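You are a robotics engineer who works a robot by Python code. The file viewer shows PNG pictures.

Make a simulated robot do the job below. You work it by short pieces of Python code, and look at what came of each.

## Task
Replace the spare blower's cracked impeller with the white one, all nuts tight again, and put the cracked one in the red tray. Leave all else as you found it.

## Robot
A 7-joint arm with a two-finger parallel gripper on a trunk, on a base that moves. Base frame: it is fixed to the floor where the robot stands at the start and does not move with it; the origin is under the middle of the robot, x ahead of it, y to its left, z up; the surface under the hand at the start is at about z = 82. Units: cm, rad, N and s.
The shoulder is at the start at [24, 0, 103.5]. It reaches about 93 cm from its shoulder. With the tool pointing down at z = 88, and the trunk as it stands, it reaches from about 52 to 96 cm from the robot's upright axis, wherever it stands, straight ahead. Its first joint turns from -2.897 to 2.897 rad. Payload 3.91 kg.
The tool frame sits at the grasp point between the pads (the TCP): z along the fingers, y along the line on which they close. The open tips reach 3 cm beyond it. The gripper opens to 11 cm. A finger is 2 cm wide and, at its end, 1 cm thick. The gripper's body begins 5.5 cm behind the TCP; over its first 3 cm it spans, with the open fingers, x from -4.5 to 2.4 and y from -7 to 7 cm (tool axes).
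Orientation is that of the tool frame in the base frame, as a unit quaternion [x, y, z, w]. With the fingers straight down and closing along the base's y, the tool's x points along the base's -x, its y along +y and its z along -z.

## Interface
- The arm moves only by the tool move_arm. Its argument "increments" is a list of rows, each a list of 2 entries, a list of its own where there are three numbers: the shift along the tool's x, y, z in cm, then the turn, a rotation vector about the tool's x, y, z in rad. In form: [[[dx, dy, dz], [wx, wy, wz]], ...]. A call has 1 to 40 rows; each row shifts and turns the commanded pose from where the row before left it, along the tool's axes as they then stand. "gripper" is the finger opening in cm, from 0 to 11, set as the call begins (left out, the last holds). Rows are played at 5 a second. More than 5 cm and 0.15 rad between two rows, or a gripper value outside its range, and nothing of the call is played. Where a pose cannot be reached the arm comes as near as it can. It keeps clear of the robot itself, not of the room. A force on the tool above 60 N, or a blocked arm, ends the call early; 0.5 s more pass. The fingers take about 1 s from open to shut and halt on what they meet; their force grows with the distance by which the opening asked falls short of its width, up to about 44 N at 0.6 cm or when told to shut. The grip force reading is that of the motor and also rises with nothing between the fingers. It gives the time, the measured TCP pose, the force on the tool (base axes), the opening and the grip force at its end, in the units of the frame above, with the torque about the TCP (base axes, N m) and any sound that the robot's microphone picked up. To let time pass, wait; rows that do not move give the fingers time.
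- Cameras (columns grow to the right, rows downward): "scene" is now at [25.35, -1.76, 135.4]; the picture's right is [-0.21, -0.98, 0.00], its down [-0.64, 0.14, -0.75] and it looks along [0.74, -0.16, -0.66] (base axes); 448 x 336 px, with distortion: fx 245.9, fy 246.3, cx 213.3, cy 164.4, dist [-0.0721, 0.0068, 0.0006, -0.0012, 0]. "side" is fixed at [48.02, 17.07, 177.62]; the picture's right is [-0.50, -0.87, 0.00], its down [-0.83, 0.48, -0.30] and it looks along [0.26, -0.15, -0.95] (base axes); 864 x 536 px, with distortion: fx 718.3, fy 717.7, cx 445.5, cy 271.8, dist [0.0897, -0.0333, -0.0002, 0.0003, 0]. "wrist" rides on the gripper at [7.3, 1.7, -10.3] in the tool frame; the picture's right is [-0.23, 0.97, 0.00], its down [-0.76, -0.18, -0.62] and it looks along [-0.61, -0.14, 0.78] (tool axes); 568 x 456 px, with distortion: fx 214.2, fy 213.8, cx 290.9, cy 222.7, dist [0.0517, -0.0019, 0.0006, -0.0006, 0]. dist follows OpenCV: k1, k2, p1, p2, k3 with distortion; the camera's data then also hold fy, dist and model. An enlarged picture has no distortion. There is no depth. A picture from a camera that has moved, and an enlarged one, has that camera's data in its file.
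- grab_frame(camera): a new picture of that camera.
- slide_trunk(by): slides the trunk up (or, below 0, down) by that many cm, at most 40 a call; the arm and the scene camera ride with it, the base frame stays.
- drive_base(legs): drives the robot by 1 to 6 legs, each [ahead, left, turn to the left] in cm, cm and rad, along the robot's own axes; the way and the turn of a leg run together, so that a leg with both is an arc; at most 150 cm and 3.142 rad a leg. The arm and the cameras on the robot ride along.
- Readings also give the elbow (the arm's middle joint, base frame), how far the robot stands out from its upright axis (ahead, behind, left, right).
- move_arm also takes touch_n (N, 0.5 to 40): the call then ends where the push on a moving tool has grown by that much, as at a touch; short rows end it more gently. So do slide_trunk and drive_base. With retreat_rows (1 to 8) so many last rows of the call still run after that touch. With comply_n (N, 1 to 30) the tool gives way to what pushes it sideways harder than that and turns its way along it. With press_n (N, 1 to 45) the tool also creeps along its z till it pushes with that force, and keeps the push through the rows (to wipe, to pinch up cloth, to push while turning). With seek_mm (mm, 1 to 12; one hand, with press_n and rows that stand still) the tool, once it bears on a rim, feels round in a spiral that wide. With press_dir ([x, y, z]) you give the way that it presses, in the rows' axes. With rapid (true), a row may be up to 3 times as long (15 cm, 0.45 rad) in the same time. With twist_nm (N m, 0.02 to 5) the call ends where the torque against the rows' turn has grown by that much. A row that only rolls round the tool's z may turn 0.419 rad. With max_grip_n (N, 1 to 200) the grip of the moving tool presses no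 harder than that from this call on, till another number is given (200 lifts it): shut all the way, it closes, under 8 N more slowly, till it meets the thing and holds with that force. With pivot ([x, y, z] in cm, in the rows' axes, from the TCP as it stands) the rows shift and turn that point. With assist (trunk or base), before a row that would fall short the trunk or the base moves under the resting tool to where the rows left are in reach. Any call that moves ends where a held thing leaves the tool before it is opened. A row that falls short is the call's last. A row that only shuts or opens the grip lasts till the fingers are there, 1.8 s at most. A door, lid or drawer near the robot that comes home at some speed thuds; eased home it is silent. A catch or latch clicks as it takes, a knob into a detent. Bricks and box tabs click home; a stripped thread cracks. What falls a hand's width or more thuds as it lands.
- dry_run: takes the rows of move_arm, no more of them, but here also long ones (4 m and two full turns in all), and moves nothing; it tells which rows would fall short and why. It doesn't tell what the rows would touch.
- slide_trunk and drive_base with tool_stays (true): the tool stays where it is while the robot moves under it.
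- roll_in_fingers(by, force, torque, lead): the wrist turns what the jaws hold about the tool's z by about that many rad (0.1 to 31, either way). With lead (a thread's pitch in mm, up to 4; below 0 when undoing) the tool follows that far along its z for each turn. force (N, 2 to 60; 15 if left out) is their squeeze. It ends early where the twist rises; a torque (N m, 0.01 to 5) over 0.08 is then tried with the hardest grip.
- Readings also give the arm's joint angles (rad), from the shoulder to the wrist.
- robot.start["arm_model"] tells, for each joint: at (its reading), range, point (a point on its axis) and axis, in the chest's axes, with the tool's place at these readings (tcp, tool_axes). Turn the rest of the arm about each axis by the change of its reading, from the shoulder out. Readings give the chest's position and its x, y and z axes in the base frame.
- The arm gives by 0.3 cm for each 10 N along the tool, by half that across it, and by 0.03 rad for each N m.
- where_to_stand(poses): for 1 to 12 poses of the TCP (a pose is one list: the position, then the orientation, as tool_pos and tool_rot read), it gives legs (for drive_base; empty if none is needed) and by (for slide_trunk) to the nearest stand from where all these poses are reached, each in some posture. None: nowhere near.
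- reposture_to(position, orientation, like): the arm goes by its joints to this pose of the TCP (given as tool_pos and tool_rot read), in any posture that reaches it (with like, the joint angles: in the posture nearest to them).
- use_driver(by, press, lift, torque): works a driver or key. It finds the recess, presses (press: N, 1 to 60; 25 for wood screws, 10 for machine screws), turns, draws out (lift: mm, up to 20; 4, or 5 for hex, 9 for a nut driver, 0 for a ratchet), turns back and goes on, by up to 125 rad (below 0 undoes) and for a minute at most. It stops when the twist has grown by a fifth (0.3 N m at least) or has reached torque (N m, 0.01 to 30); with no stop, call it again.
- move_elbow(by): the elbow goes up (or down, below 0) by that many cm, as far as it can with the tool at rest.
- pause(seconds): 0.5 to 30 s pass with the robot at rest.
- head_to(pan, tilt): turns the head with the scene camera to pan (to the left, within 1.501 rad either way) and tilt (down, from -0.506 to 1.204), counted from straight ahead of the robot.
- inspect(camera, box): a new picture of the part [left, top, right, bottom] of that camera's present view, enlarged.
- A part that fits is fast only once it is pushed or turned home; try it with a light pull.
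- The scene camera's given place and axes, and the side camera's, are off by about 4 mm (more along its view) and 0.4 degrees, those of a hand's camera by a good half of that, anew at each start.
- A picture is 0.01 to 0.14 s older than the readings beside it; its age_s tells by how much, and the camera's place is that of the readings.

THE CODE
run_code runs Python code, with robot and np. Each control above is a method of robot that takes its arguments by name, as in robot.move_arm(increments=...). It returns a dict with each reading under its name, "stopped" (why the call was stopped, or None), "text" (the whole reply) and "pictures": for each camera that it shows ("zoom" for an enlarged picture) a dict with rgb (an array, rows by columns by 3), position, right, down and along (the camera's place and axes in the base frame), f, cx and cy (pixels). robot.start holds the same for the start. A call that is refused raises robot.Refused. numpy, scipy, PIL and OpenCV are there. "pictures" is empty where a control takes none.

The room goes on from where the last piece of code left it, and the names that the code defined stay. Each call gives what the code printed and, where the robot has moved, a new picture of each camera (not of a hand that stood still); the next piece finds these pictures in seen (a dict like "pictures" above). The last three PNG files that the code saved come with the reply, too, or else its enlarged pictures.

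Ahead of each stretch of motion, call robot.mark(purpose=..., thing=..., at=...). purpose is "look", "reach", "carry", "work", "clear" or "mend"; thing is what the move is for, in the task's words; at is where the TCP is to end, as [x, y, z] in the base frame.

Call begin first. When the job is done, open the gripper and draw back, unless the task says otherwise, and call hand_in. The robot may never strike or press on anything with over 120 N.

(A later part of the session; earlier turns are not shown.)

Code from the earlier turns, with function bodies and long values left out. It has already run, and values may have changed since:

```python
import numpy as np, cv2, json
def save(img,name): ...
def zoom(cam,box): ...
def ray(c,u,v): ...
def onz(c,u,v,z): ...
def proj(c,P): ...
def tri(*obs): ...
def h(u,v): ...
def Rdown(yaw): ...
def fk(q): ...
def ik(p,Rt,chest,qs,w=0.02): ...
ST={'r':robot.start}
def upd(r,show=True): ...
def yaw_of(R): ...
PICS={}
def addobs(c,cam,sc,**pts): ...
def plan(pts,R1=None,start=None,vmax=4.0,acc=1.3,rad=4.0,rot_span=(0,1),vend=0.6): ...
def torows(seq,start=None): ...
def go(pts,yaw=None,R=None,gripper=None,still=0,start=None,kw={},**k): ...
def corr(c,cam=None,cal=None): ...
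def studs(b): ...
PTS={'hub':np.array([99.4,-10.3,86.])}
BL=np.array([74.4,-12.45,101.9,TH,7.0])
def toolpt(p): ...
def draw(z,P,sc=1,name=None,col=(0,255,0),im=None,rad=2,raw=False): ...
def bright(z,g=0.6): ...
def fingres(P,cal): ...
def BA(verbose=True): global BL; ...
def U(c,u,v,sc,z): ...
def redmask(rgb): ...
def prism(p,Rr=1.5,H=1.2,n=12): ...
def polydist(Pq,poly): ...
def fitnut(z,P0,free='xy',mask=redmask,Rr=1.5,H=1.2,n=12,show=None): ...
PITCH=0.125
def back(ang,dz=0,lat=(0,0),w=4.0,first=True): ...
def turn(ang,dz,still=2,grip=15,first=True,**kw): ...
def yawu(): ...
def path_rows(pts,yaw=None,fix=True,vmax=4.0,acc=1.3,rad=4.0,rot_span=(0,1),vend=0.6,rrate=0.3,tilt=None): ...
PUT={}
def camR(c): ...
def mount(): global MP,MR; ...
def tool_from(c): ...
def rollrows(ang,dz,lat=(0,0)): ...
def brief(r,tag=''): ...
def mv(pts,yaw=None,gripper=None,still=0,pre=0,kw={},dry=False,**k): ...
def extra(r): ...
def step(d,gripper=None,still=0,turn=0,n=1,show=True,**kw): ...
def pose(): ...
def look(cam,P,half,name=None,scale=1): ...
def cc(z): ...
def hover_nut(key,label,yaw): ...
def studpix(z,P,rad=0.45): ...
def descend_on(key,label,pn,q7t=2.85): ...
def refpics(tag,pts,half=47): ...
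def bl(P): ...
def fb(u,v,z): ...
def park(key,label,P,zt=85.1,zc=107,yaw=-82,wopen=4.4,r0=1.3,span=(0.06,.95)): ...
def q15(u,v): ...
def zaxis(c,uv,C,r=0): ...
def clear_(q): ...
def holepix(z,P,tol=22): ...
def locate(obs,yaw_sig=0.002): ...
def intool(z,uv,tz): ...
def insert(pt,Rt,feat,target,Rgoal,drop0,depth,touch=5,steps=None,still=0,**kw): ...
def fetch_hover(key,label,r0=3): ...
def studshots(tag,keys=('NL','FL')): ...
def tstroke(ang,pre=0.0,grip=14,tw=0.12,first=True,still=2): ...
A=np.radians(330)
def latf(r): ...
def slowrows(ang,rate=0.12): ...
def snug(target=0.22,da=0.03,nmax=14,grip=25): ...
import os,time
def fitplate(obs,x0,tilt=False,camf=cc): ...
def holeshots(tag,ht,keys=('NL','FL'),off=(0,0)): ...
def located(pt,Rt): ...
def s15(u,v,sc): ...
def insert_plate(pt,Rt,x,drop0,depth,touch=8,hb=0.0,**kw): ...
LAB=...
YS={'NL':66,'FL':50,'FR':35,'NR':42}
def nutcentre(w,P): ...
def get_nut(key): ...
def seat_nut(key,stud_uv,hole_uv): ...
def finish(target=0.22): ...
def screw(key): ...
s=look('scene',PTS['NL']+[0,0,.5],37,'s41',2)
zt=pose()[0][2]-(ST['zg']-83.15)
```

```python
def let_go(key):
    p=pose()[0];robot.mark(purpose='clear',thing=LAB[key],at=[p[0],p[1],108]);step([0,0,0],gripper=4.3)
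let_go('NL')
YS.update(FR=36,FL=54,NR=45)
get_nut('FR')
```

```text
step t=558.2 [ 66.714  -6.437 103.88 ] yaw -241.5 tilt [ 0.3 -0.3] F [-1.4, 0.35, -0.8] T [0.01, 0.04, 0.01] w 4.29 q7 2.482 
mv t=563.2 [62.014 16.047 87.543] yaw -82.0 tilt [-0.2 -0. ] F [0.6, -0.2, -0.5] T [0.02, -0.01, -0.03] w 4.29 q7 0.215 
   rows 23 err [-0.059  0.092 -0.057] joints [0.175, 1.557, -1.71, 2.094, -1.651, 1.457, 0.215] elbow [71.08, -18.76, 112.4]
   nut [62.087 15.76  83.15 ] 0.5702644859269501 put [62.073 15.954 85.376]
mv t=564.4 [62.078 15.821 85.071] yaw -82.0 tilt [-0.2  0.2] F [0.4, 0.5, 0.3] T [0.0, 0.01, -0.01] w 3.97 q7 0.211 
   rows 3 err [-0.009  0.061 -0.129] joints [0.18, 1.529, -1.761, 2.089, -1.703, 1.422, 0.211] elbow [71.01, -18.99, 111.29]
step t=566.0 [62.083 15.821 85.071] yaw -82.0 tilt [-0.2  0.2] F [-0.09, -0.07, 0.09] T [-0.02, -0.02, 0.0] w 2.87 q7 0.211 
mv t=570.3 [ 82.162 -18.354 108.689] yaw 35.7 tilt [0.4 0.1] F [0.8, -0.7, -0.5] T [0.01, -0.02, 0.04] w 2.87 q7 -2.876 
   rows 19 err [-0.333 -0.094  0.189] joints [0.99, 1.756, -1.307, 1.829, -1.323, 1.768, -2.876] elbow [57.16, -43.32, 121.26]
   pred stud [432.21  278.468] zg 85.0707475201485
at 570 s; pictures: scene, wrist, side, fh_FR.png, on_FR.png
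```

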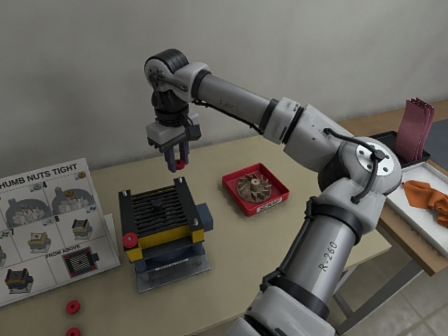

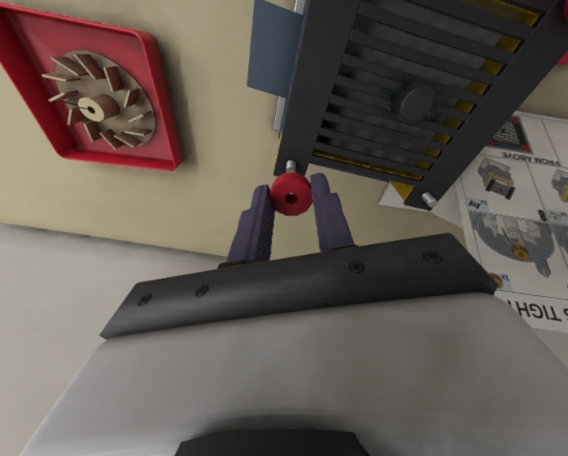

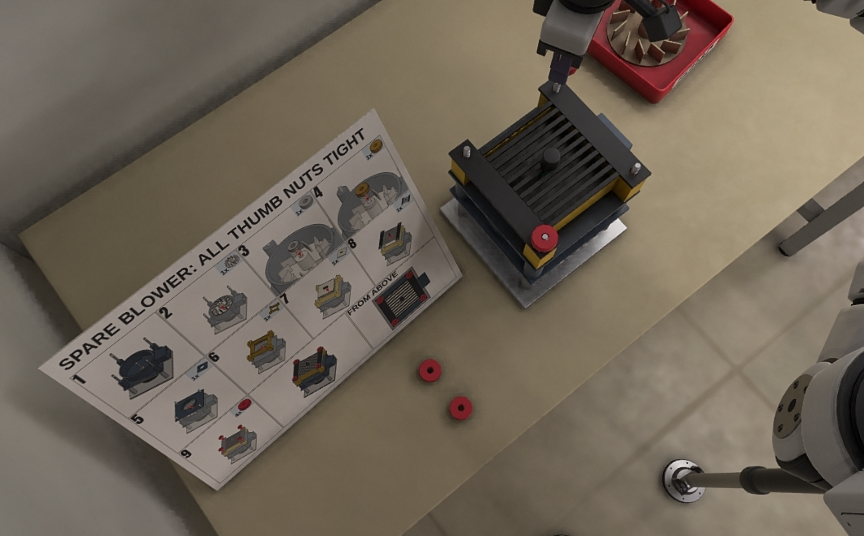

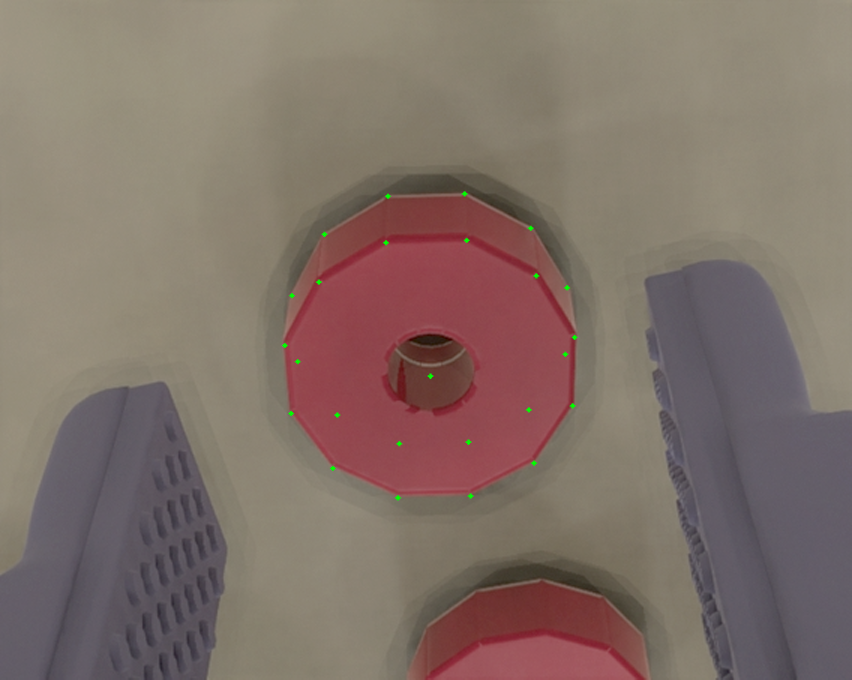

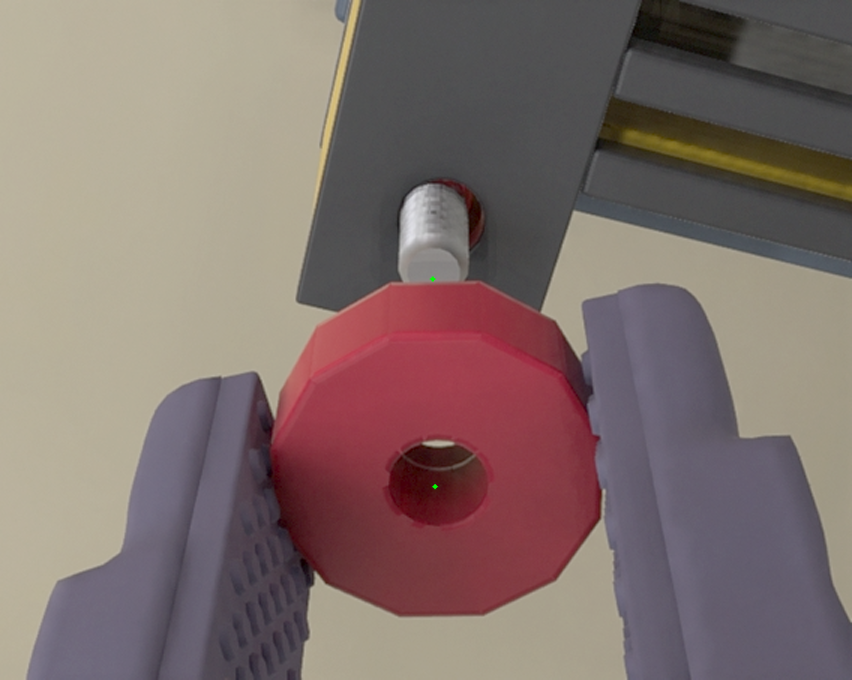

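```python
def seat_nut(key,stud_uv,hole_uv):
    w=PICS['on_'+key]
    pt,Rt=locate([(w,stud_uv,PTS[key])]);pt[2]=.5*(pt[2]+pose()[0][2])
    c=located(pt,Rt)(w);tgt=U(c,*stud_uv,1.5,BL[2])
    hole=intool(w,hole_uv,ST['zg']-83.15);top=pt+Rt.apply(hole);print('   hole',hole,'top',top,'stud',tgt)
    robot.mark(purpose='work',thing=LAB[key]+': screw it on',at=[tgt[0],tgt[1],103.65])
    y=yawu()+np.clip(np.degrees(2.86+ST['r']['joint angles'][6]),-7,7)
    Rg=Rdown(np.radians(y));feat=hole+[0,0,1.2];f0=pt+Rt.apply(feat)
    goal=np.r_[tgt[:2],f0[2]-.5]-Rg.apply(feat);zs=[goal[2]];zend=102.04+hole[2]-.45
    while zs[-1]>zend+1e-6:
        bot=zs[-1]-feat[2];zs.append(max(zend,zs[-1]-(.5 if bot>102.6 else .22)))
    rows=torows([(np.r_[goal[:2],z],Rg) for z in zs],(pt,Rt))
    r=brief(robot.move_arm(increments=rows,touch_n=8),'seat');extra(r);zt=pose()[0][2]-hole[2];print('   of',len(rows),'nut top z',zt)
    return zt
def finish(target=0.22):
    log=[ST['r']['torque'][2]]
    for k in range(12):
        Tq=log[-1]
        if Tq>=target:break
        if ST['r']['joint angles'][6]>2.9:print('   out of range',log);return False
        da=float(np.clip((target+.03-Tq)/0.9,0.05,0.18));n=2 if da>.1 else 1
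        r=robot.move_arm(increments=[[[0,0,float(PITCH*da/n/2/np.pi)],[0,0,da/n]]]*n,gripper=0,max_grip_n=25);ST['r']=r;extra(r)
        log.append(r['torque'][2])
        if r['stopped']:print(r['stopped']);break
    print('   torque',log,'yaw',round(yawu(),1),'q7',ST['r']['joint angles'][6],'F',ST['r']['wrist_force'],'z',pose()[0][2],'elbow',ST['r']['elbow']);return log[-1]>=target
def screw(key):
    Fz=ST['r']['wrist_force'][2]
    r=tstroke(A,pre=float(np.clip((3.3-Fz)*.03,-.15,.1)),first=False,tw=.15)
    if r['stopped'] or r['mean force'][2]>7:return 'check'
    dz=-np.clip(r['mean force'][2]*.03,0,.15)
    for k in range(2):
        back(-A,dz if k==0 else 0,lat=latf(r));r=tstroke(A,tw=.15)
        if r['stopped']:return 'check'
    back(-A,0,lat=latf(r));r=tstroke(np.radians(278),tw=.18,still=0)
    return finish()
zt=seat_nut('FR',(433,271),(438,482))
if zt<102.3: print(screw('FR'))
w=look('wrist',toolpt([0,0,2.0]),50,'done_FR',1.5)
```

```text
locate: shift [0.071 0.02  0.034] rot [ 0.001 -0.003  0.   ] res [-0.     0.001]
   hole [0.067 0.03  1.921] top [ 82.195 -18.32  106.785] stud [ 82.487 -18.263 101.894]
seat t=574.2 [ 82.578 -18.309 104.069] yaw 34.8 tilt [-0.1  0.1] F [0.7, 0.2, 0.9] T [0.04, 0.0, 0.04] w 2.87 q7 -2.857 stopped in row 16: the force on the tool changed by as much as was asked; the commanded pose now lies on the row's line, as far along as the tool got
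   of 16 nut top z 102.14857971854005
 TIGHT t=578.0 [ 82.508 -18.297 103.938] yaw -295.4 tilt [-0.3 -0.2] F [-1.75, 1.97, 2.46] T [0.1, 0.02, 0.02] w 2.83 q7 2.843 
 back t=582.7 [ 82.501 -18.339 104.022] yaw 35.1 tilt [-0.1 -0. ] F [-0.8, 0.8, -0.1] T [-0.01, 0.02, -0.02] w 4.05 q7 -2.852 
 TIGHT t=588.0 [ 82.49  -18.454 103.953] yaw -295.5 tilt [-0.1 -0.1] F [-4.01, -2.54, 2.88] T [0.01, 0.05, 0.0] w 2.73 q7 2.834 
 back t=592.8 [ 82.45  -18.337 103.745] yaw 35.0 tilt [ 0. -0.] F [-0.3, -0.2, 0.1] T [0.01, 0.02, 0.02] w 4.03 q7 -2.85 
 TIGHT t=597.8 [ 82.497 -18.332 103.718] yaw -295.1 tilt [-0.2  0.2] F [-0.08, -0.17, 0.26] T [-0.03, 0.11, 0.0] w 2.93 q7 2.843 
 back t=601.9 [ 82.456 -18.308 103.752] yaw 35.0 tilt [0.1 0.1] F [0.3, -0.6, 1.0] T [0.0, -0.01, 0.01] w 4.01 q7 -2.852 
 TIGHT t=606.7 [ 82.48  -18.274 103.56 ] yaw -242.7 tilt [-0.4 -0.1] F [0.2, 1.2, 0.1] T [0.02, 0.03, -0.08] w 2.92 q7 1.929 stopped in row 15: the torque grew by the amount asked; the commanded pose is now the measured one
   torque [-0.08, 0.17, 0.31] yaw -257.5 q7 2.196 F [1.1, 0.3, 0.4] z 103.55586624912729 elbow [56.15, -43.07, 124.99]
True
at 608 s; pictures: scene, wrist, side, done_FR.png
```

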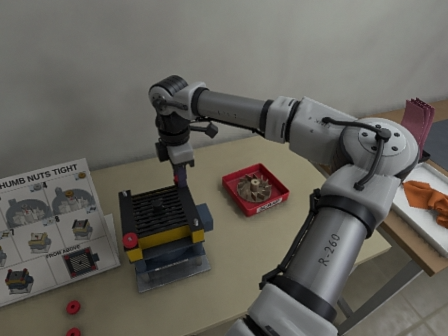

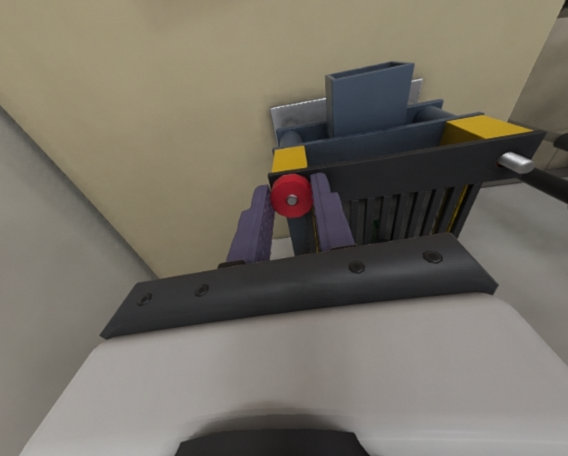

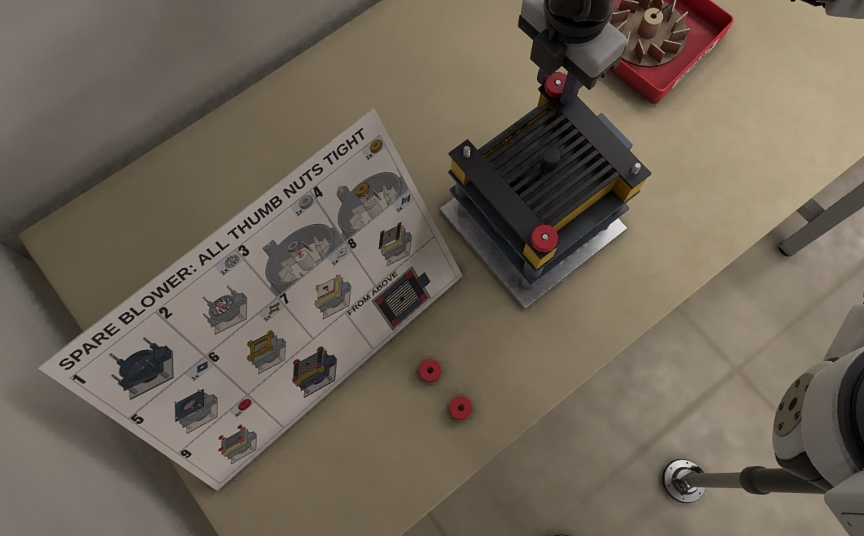

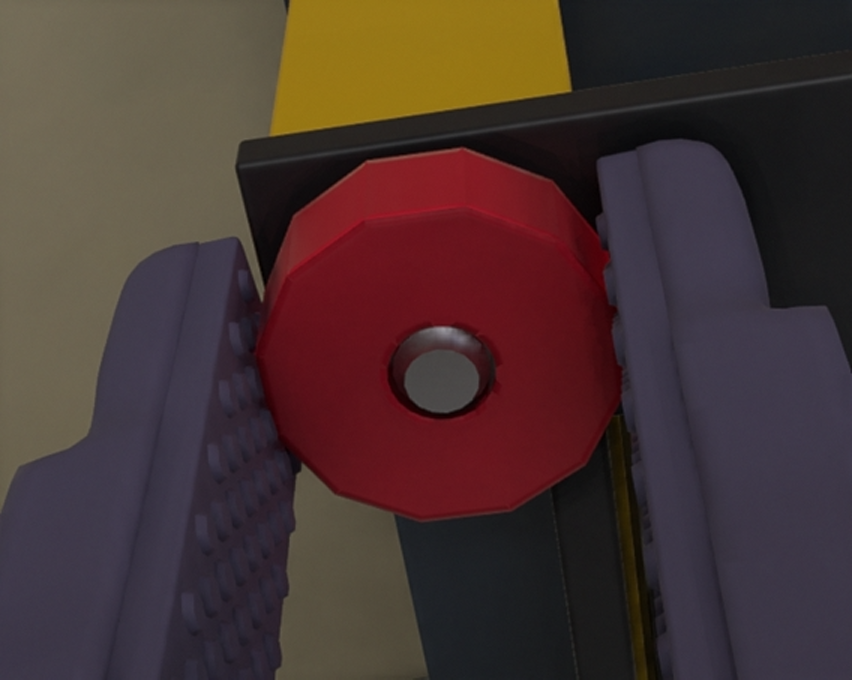

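```python
let_go('FR')
P=PUT['FL'][0];robot.mark(purpose='reach',thing=LAB['FL'],at=list(P))
r=brief(robot.move_elbow(by=5),'elbow');print(r['elbow'])
get_nut('FL')
```

```text
step t=609.0 [ 82.503 -18.288 103.558] yaw -257.9 tilt [-0.4  0.1] F [0.25, -0.03, -0.06] T [-0.01, -0.03, 0.01] w 4.3 q7 2.204 
elbow t=609.9 [ 82.494 -18.4   103.599] yaw -257.9 tilt [-0.4 -0.1] F [0.5, -0.4, -0.4] T [0.04, 0.03, 0.01] w 4.3 q7 2.149 
[55.53, -41.23, 129.87]
mv t=615.2 [62.594 11.251 87.536] yaw -82.1 tilt [-0.1 -0.2] F [0.1, 0.1, 0.4] T [0.0, 0.02, 0.02] w 4.3 q7 0.18 
   rows 25 err [-0.146  0.112 -0.064] joints [0.312, 1.581, -1.733, 2.196, -1.655, 1.436, 0.18] elbow [70.27, -23.49, 113.43]
   nut [62.835 10.905 83.15 ] 0.6219998343341349 put [62.74  11.139 85.232]
mv t=616.4 [62.999 10.847 85.167] yaw -82.1 tilt [0.1 0.4] F [0.1, -0.3, 0.0] T [0.0, 0.0, 0.01] w 3.96 q7 0.169 
   rows 3 err [ 0.164 -0.058 -0.033] joints [0.325, 1.555, -1.785, 2.189, -1.712, 1.401, 0.169] elbow [70.59, -23.96, 112.08]
step t=617.7 [62.983 10.842 85.161] yaw -82.1 tilt [0.1 0.4] F [0.1, -0.03, 0.07] T [-0.02, 0.03, -0.01] w 2.96 q7 0.169 
mv t=622.1 [ 80.555  -4.442 108.612] yaw 53.9 tilt [ 0.1 -0.4] F [0.4, 0.2, 0.5] T [-0.01, 0.01, 0.01] w 2.91 q7 -2.889 
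   rows 20 err [ 0.078 -0.041  0.112] joints [0.691, 1.761, -1.311, 1.834, -1.319, 1.772, -2.889] elbow [64.14, -35.89, 121.65]
   pred stud [445.588 254.516] zg 85.16149706662907
at 622 s; pictures: scene, wrist, side, fh_FL.png, on_FL.png
```

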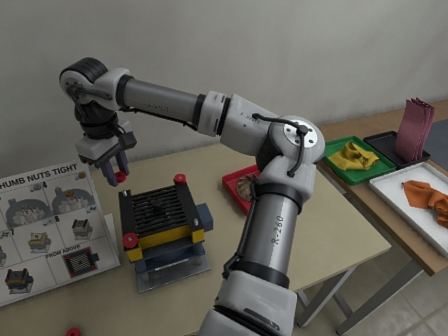

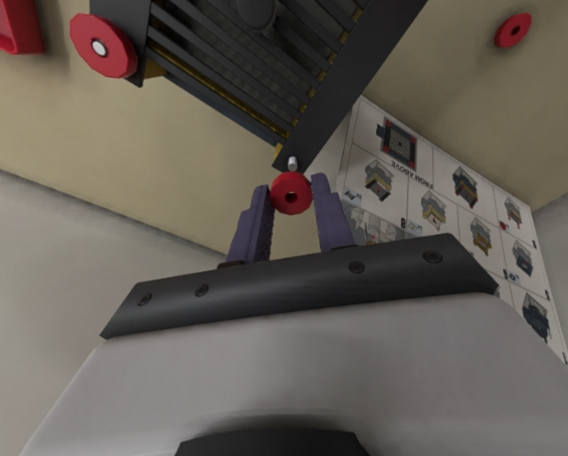

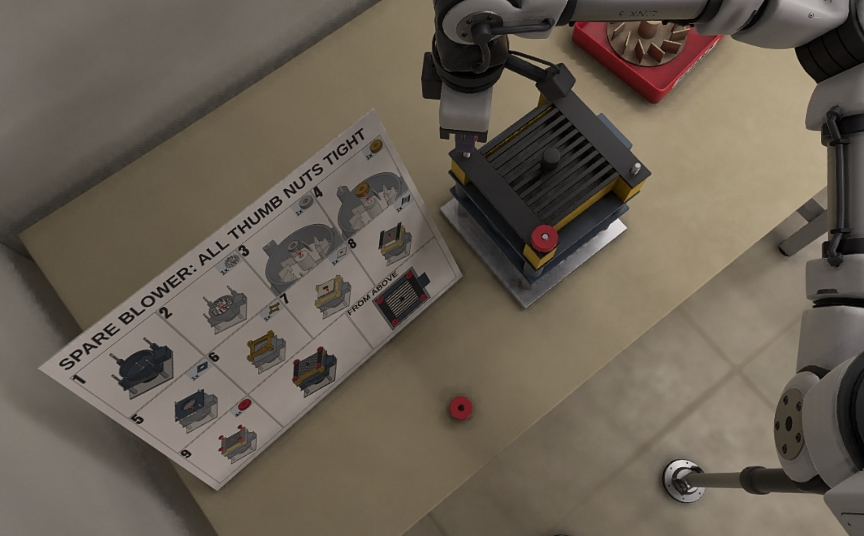

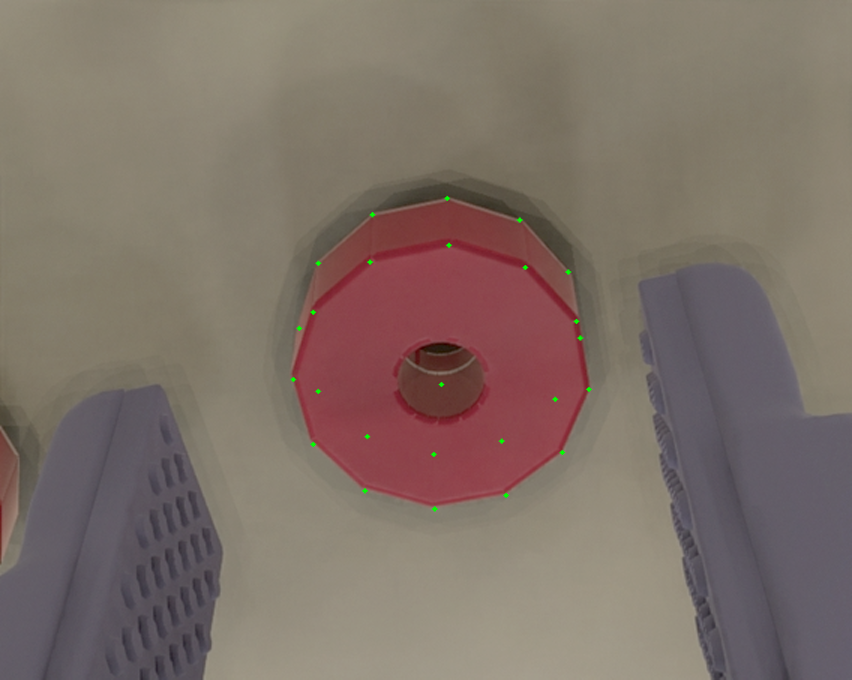

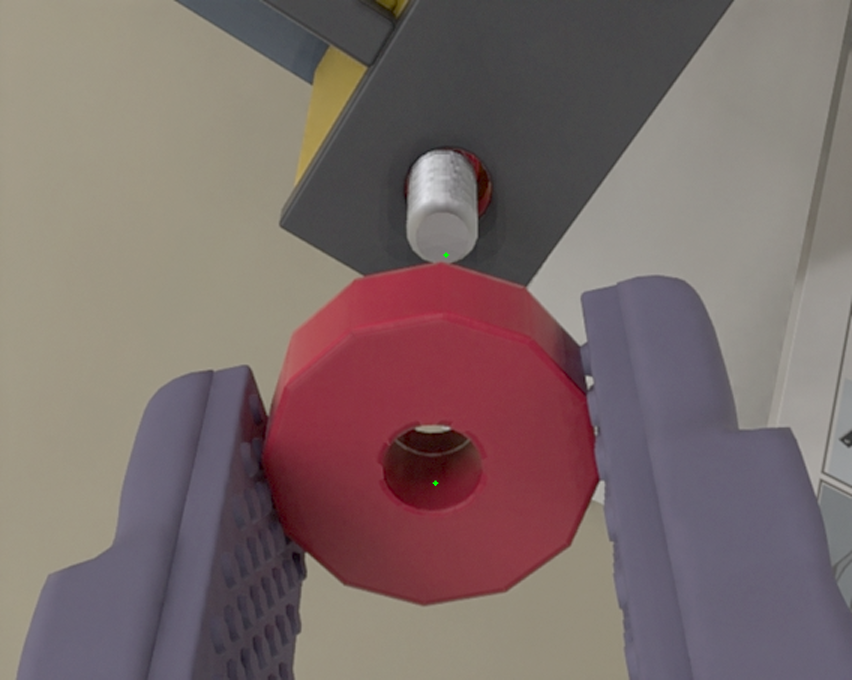

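```python
def screw(key,last=268):
    Fz=ST['r']['wrist_force'][2]
    r=tstroke(A,pre=float(np.clip((3.3-Fz)*.03,-.15,.1)),first=False,tw=.15)
    if r['stopped'] or r['mean force'][2]>7:return 'check'
    dz=-np.clip(r['mean force'][2]*.03,0,.15)
    for k in range(2):
        back(-A,dz if k==0 else 0,lat=latf(r));r=tstroke(A,tw=.15)
        if r['stopped']:return 'check'
    back(-A,0,lat=latf(r));r=tstroke(np.radians(last),tw=.2,still=0)
    return finish()
zt=seat_nut('FL',(443,237),(433,466))
if zt<102.3: print(screw('FL'))
w=look('wrist',toolpt([0,0,2.0]),50,'done_FL',1.5)
```

```text
locate: shift [0.11  0.133 0.075] rot [ 0.005 -0.004 -0.   ] res [0.    0.002]
   hole [0.101 0.033 2.011] top [ 80.589  -4.416 106.599] stud [ 80.476  -4.403 101.894]
seat t=625.0 [ 80.434  -4.164 105.11 ] yaw 52.0 tilt [-0.2  0.3] F [-0.3, -0.7, 0.4] T [0.0, 0.0, -0.01] w 2.91 q7 -2.845 stopped in row 12: the force on the tool changed by as much as was asked; the commanded pose now lies on the row's line, as far along as the tool got
   of 16 nut top z 103.09863127425503
at 625 s; pictures: scene, wrist, side, done_FL.png
```

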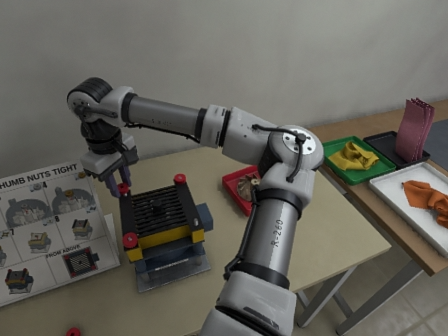

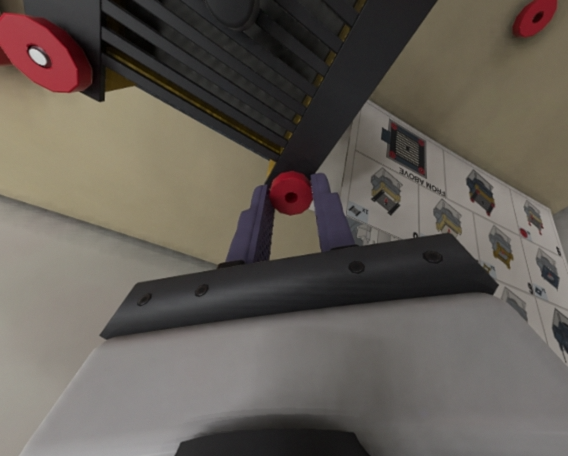

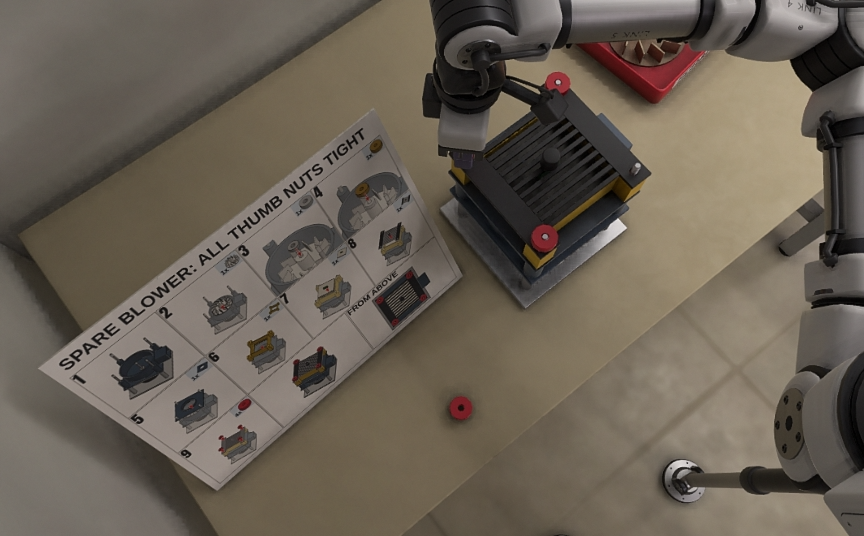

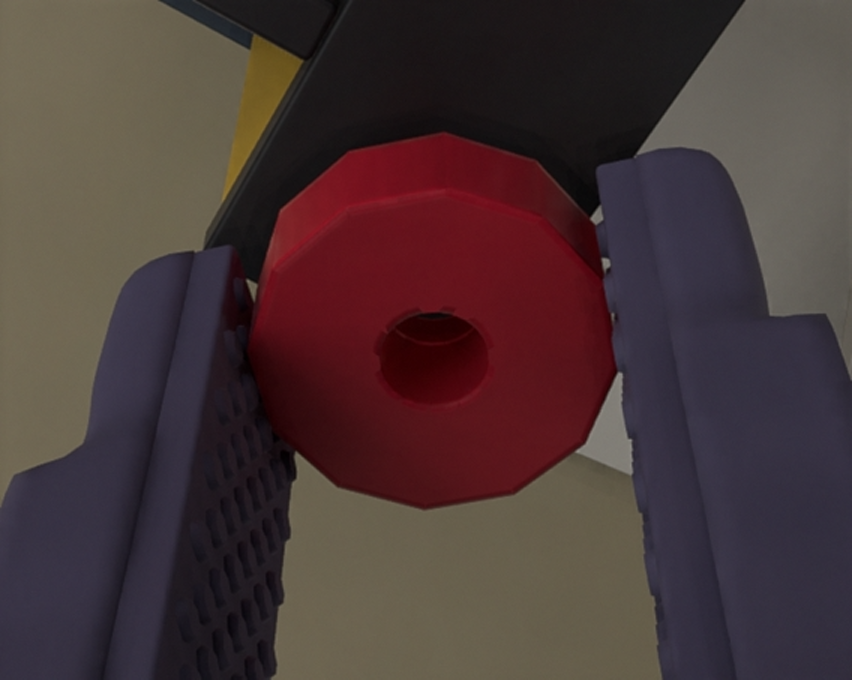

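```python
studshots('fl3',('FR',))
s=look('scene',PTS['FL']+[0,0,.5],37,'s42',2);draw(bright(s),[PTS['FL']+[0,0,1.2]],2,'s42')
w=look('wrist',fb(7,7,100.4),60,'fl3_c',1.5);save(cv2.resize(bright(w,.5)['rgb'],None,fx=1.5,fy=1.5),'fl3_c.png')
os.utime('fl3_studs.png')
```

```text
FR pred [336.537 465.363]
at 625 s; pictures: s42.png, fl3_c.png, fl3_studs.png
```

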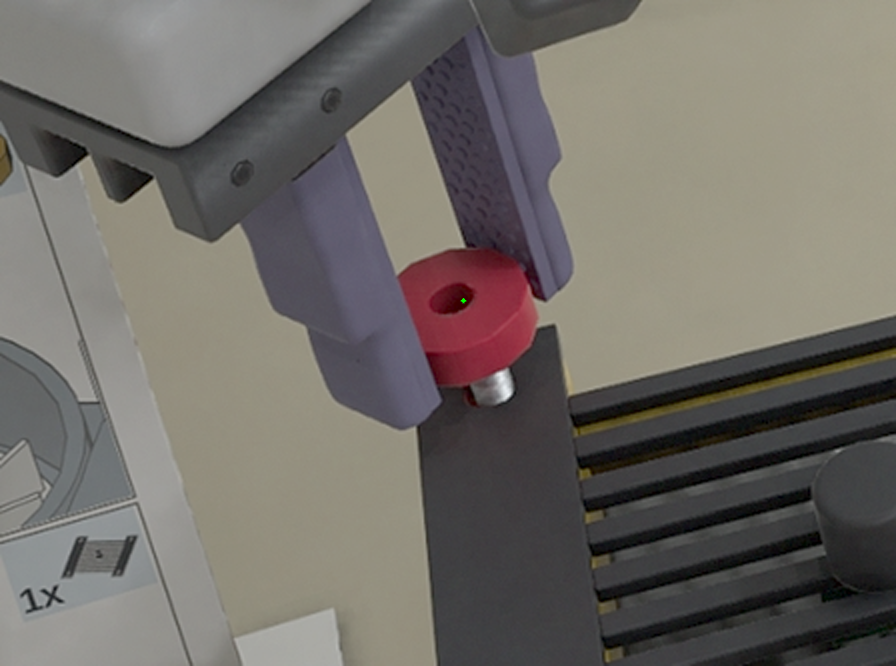

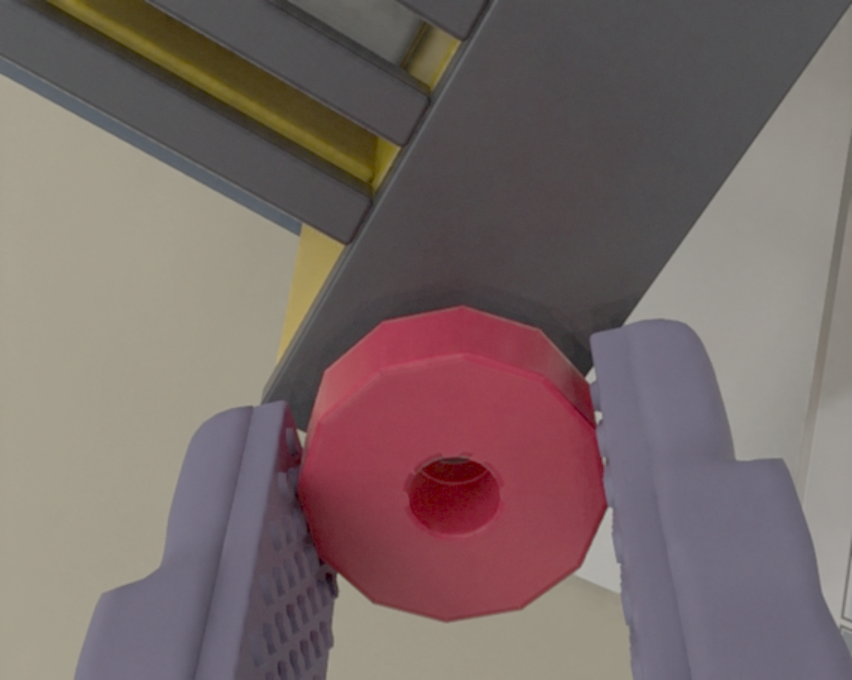

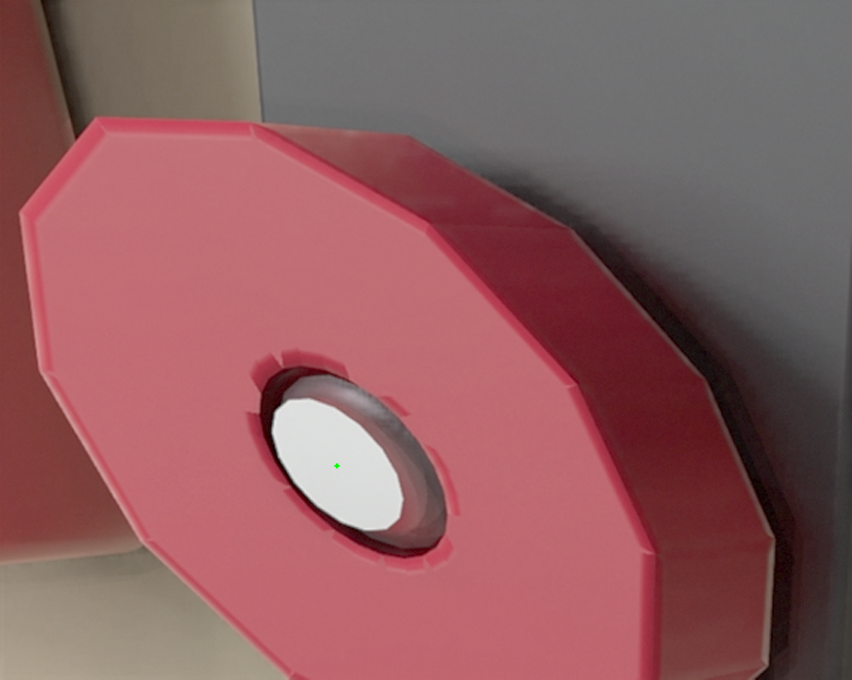

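```python
pt,Rt=locate([(PICS['fl3_FR'],(337,465),PTS['FR'])])
hole=intool(PICS['done_FL'],(434,359),ST['zg']-83.15);top=pt+Rt.apply(hole)
sc_=U(corr(PICS['s42']),452,298,2,103.1);print('by wrist',top-PTS['FL'],'by scene',sc_-PTS['FL'])
d=-((top+sc_)/2-PTS['FL'])[:2];print(d)
robot.mark(purpose='mend',thing=LAB['FL']+': centre it on the stud',at=[PTS['FL'][0],PTS['FL'][1],104.1])
step([d[0],d[1],0.08])
r=step([0,0,-1.55],n=7,touch_n=7)
zt=pose()[0][2]-(ST['zg']-83.15);print('nut top',zt)
if zt<102.3:
    robot.mark(purpose='work',thing=LAB['FL']+': screw it on',at=[PTS['FL'][0],PTS['FL'][1],103.65])
    print(screw('FL'))
w=look('wrist',toolpt([0,0,2.0]),50,'done_FL',1.5)
```

```text
locate: shift [ 0.002 -0.001  0.002] rot [-0. -0.  0.] res [-0.  0.]
by wrist [-0.096  0.186  1.247] by scene [0.102 0.222 1.206]
[-0.003 -0.204]
step t=625.4 [ 80.438  -4.443 105.157] yaw 52.0 tilt [-0.2  0.3] F [0.0, 0.8, -0.4] T [0.03, 0.01, 0.04] w 2.91 q7 -2.85 
step t=627.2 [ 80.459  -4.483 104.135] yaw 52.0 tilt [0.2 0.4] F [4.0, 3.0, 0.9] T [0.02, 0.02, 0.03] w 2.91 q7 -2.847 stopped in row 7: the force on the tool changed by as much as was asked; the commanded pose now lies on the row's line, as far along as the tool got
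nut top 102.123402246858
 TIGHT t=631.1 [ 80.484  -4.397 103.942] yaw -278.2 tilt [0.1 0.3] F [0.9, 3.07, 2.43] T [0.1, -0.02, 0.04] w 2.91 q7 2.841 
 back t=635.1 [ 80.339  -4.462 104.035] yaw 52.3 tilt [-0.3 -0. ] F [-0.1, 0.0, 0.0] T [0.02, -0.01, 0.02] w 4.01 q7 -2.843 
 TIGHT t=640.3 [ 80.466  -4.455 103.917] yaw -278.0 tilt [ 0.  -0.1] F [2.48, -0.79, 1.85] T [0.01, -0.01, 0.01] w 2.74 q7 2.857 
 back t=645.1 [ 80.411  -4.587 103.844] yaw 52.3 tilt [-0.3 -0. ] F [0.1, 0.6, 0.1] T [-0.05, 0.0, 0.02] w 4.03 q7 -2.848 
 TIGHT t=650.1 [ 80.52   -4.511 103.672] yaw -278.3 tilt [-0.1 -0. ] F [-0.69, -2.68, -0.03] T [-0.01, -0.05, 0.0] w 2.84 q7 2.861 
 back t=654.8 [ 80.394  -4.626 103.717] yaw 52.5 tilt [-0.3 -0. ] F [0.1, 0.2, -0.6] T [0.02, 0.0, 0.0] w 3.95 q7 -2.854 
 TIGHT t=659.1 [ 80.422  -4.468 103.571] yaw -216.1 tilt [0.2 0.2] F [3.7, -0.1, 0.9] T [-0.11, -0.02, 0.09] w 2.95 q7 1.784 
   torque [0.09, 0.07, 0.27] yaw -235.9 q7 2.131 F [-0.1, -0.5, 0.9] z 103.58984357990225 elbow [63.15, -36.46, 124.42]
True
at 661 s; pictures: scene, wrist, side, done_FL.png
```

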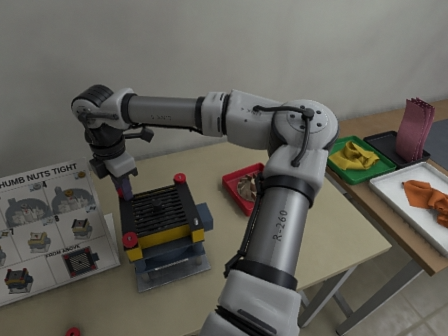

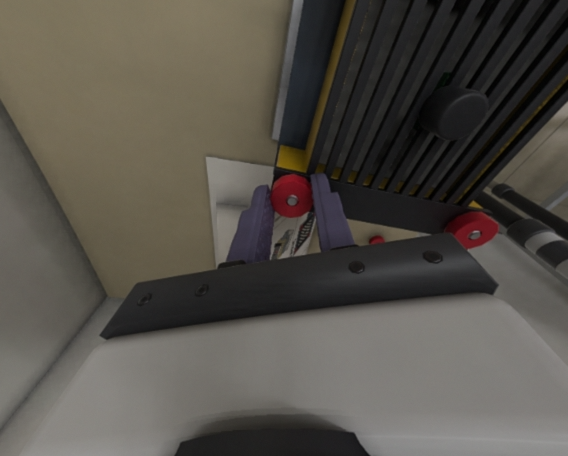

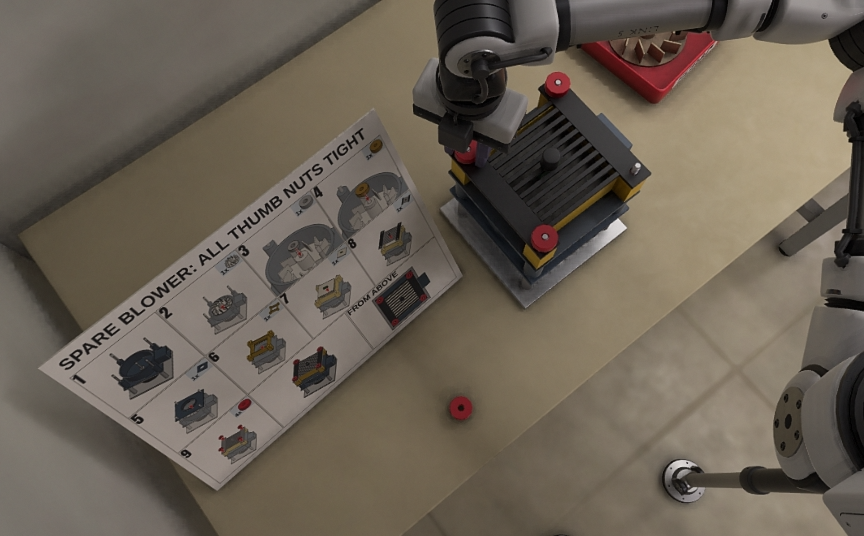

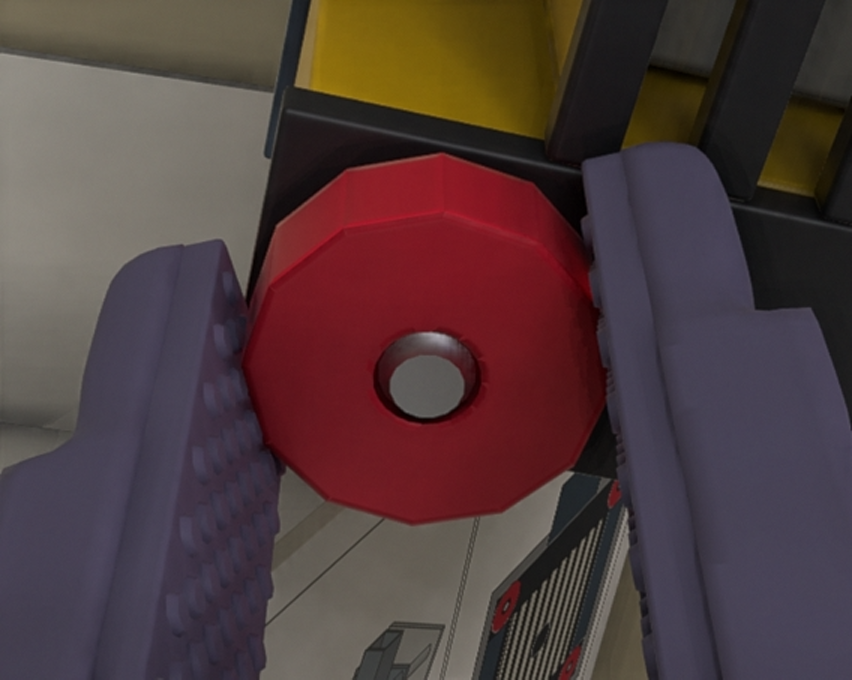

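```python
print(pose(), yawu(), PTS, PUT, YS, ST)
```

```text
(array([ 80.558,  -4.462, 103.59 ]), Rotation.from_matrix(array([[ 0.561, -0.828, -0.002],
                            [-0.828, -0.561,  0.003],
                            [-0.004,  0.   , -1.   ]]))) -235.90842335769048 {'hub': array([ 99.916, -10.348,  85.704]), 'FL': array([ 80.477,  -4.402, 101.894]), 'NL': array([ 66.619,  -6.419, 101.894]), 'NR': array([ 68.637, -20.277, 101.894]), 'FR': array([ 82.495, -18.26 , 101.894]), 'fg': array([0.962, 0.062, 3.004]), 'shaft': array([ 74.545, -12.301,  96.368])} {'NL': (array([63.4 ,  6.15, 85.07]), -81.6), 'FL': (array([62.74 , 11.139, 85.232]), np.float64(-81.94149248933273)), 'FR': (array([62.073, 15.954, 85.376]), np.float64(-81.8262793536215)), 'NR': (array([56.572,  9.887, 85.261]), np.float64(-81.90336131446244)), 'grille': (array([55.653, 29.18 , 85.86 ]), np.float64(-81.93475925761952)), 'frame': (array([ 73.503, -40.672,  88.213]), np.float64(-81.49554066215038)), 'cover': (array([ 70.399, -60.678,  85.692]), np.float64(-81.42095014318119)), 'brass': (array([55.855, 15.171, 85.282]), np.float64(-81.88357110887769)), 'washer': (array([57.463,  4.801, 85.122]), np.float64(-82.00022338701241))} {'NL': 66, 'FL': 54, 'FR': 36, 'NR': 45} {'r': {'stopped': None, 'text': "time: 660.7\ntool_pos: [80.42, -4.45, 103.54]\ntool_rot: [0.884, -0.468, -0.002, 0.0]\nwrist_force: [-0.1, -0.5, 0.9]\ntorque: [0.01, -0.11, 0.27]\ngripper_width: 2.88\ngripper_force: 25.8\njoint angles: [0.733, 1.878, -1.513, 1.887, -1.258, 1.527, 2.131]\nelbow: [63.15, -36.46, 124.42]\njoints allow a turn about the tool's z of: [0.873, -5.061]\ntrunk travel left (down, up): [-65.1, 3.2]\nrobot x, y, heading: [11.43, -16.2, 0.001]\nstands out: [75.3, 34.0, 34.0, 34.0]\nchest position: [25.19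, -15.85, 113.39]\nchest axes: [[1.0, 0.0, 0.0003], [0.0, 1.0, 0.0], [-0.0003, 0.0, 1.0]]\nhead pan, tilt: [-0.208, 0.716]", 'time': 660.7, 'tool_pos': [80.42, -4.45, 103.54], 'tool_rot': [0.884, -0.468, -0.002, 0.0], 'wrist_force': [-0.1, -0.5, 0.9], 'torque': [0.01, -0.11, 0.27], 'gripper_width': 2.88, 'gripper_force': 25.8, 'joint angles': [0.733, 1.878, -1.513, 1.887, -1.258, 1.527, 2.131], 'elbow': [63.15, -36.46, 124.42], "joints allow a turn about the tool's z of": [0.873, -5.061], 'trunk travel left (down, up)': [-65.1, 3.2], 'robot x, y, heading': [11.43, -16.2, 0.001], 'stands out': [75.3, 34.0, 34.0, 34.0], 'chest position': [25.19, -15.85, 113.39], 'chest axes': [[1.0, 0.0, 0.0003], [0.0, 1.0, 0.0], [-0.0003, 0.0, 1.0]], 'head pan, tilt': [-0.208, 0.716], 'pictures': {}, '_pose': (array([ 80.558,  -4.462, 103.59 ]), Rotation.from_matrix(array([[ 0.561, -0.828, -0.002],
                            [-0.828, -0.561,  0.003],
                            [-0.004,  0.   , -1.   ]])))}, 'cmd': (array([ 66.62,  -6.45, 103.62]), Rotation.from_matrix(array([[ 0.125,  0.992, -0.   ],
                            [ 0.992, -0.125, -0.   ],
                            [-0.   , -0.   , -1.   ]]))), 'uv_NL': array([581.533, 393.077]), 'uv_FL': array([284.948, 151.675]), 'zg': np.float64(85.16149706662907)}
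at 661 s; pictures: none, as the robot has not moved
```

```python
let_go('FL')
get_nut('NR')
```

```text
step t=661.4 [ 80.358  -4.535 103.517] yaw -236.3 tilt [-0.1  0.2] F [0.83, -0.1, 1.45] T [0.01, -0.04, 0.0] w 4.28 q7 2.143 
mv t=666.2 [56.638  9.924 87.617] yaw -82.0 tilt [ 0.  -0.3] F [0.7, -0.7, -0.1] T [-0.03, -0.02, 0.05] w 4.28 q7 0.358 
   rows 22 err [0.066 0.037 0.017] joints [0.293, 1.571, -1.735, 2.356, -1.682, 1.459, 0.358] elbow [70.52, -22.99, 112.78]
   nut [56.688  9.813 83.15 ] 0.7034264269512001 put [56.572  9.887 85.261]
mv t=667.3 [56.588  9.888 85.33 ] yaw -81.9 tilt [0.1 0.4] F [-0.7, -0.7, 0.3] T [0.0, -0.03, -0.01] w 3.99 q7 0.36 
   rows 3 err [-0.1    0.075  0.13 ] joints [0.298, 1.545, -1.798, 2.354, -1.758, 1.424, 0.36] elbow [70.43, -23.43, 111.68]
step t=668.9 [56.579  9.966 85.267] yaw -82.0 tilt [-0.1  0.1] F [0.13, 0.05, 0.2] T [0.02, 0.01, -0.01] w 2.74 q7 0.358 
mv t=673.1 [ 68.605 -20.573 108.549] yaw 44.7 tilt [0.2 0.2] F [-0.6, -0.4, -0.7] T [0.0, -0.02, -0.01] w 2.74 q7 -2.883 
   rows 19 err [-0.032 -0.295  0.049] joints [1.292, 1.721, -1.164, 2.26, -1.192, 1.775, -2.883] elbow [48.14, -49.06, 120.42]
   pred stud [454.771 271.181] zg 85.2673656635373
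at 673 s; pictures: scene, wrist, side, fh_NR.png, on_NR.png
```

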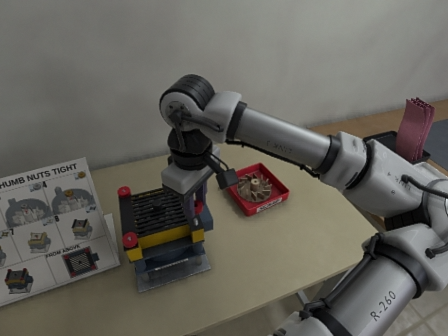

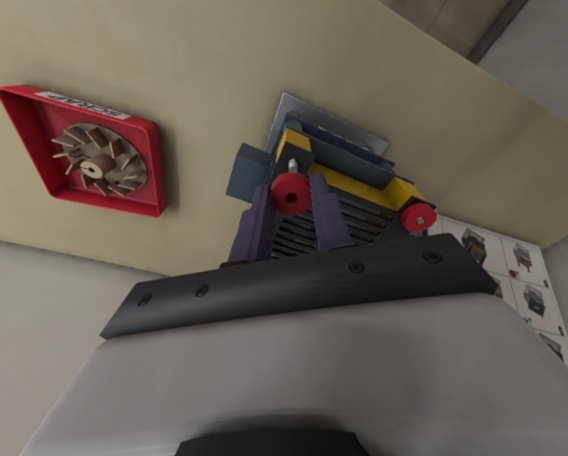

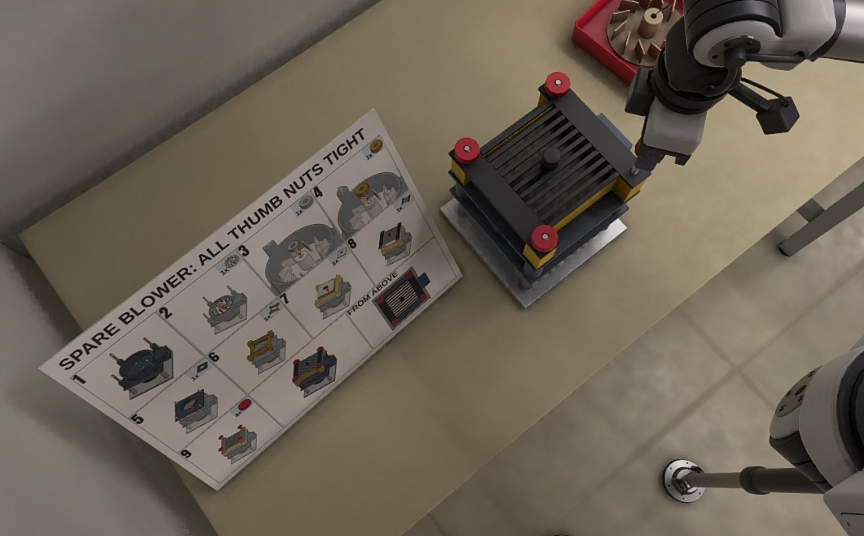

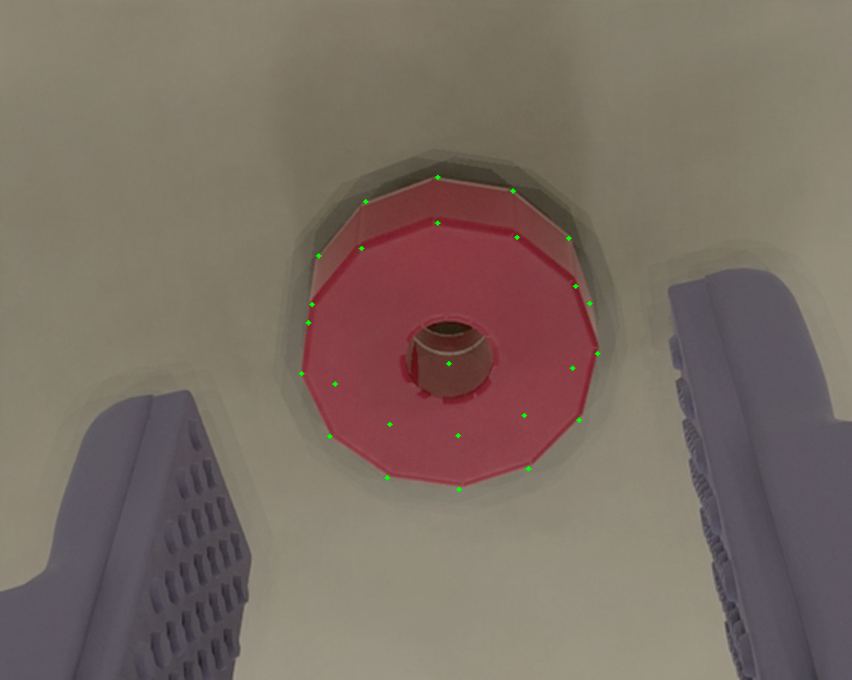

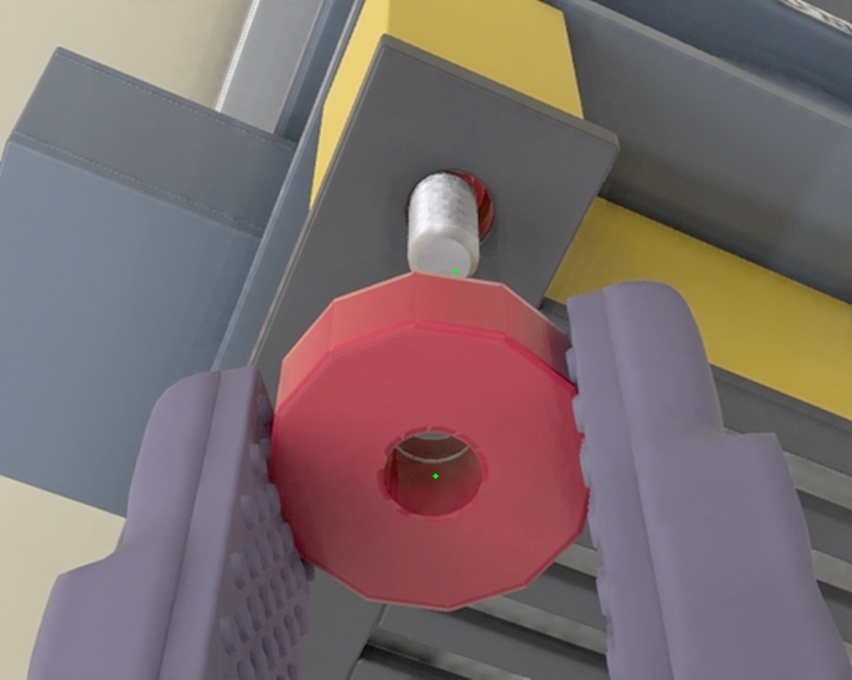

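```python
w=PICS['on_NR']
pt,Rt=locate([(w,(443.5,259),PTS['NR'])]);print(pt,pose()[0],w['tp'],w['tp_avg'])
print(intool(w,(433,474),ST['zg']-83.15))
```

```text
   locate: shift [0.036 0.167 0.056] rot [ 0.006 -0.001 -0.   ] res [0.001 0.001]
[ 68.665 -20.448 108.563] [ 68.605 -20.573 108.549] [ 68.63  -20.616 108.507] [ 68.605 -20.573 108.549]
[-0.018  0.027  2.117]
at 673 s; pictures: none, as the robot has not moved
```

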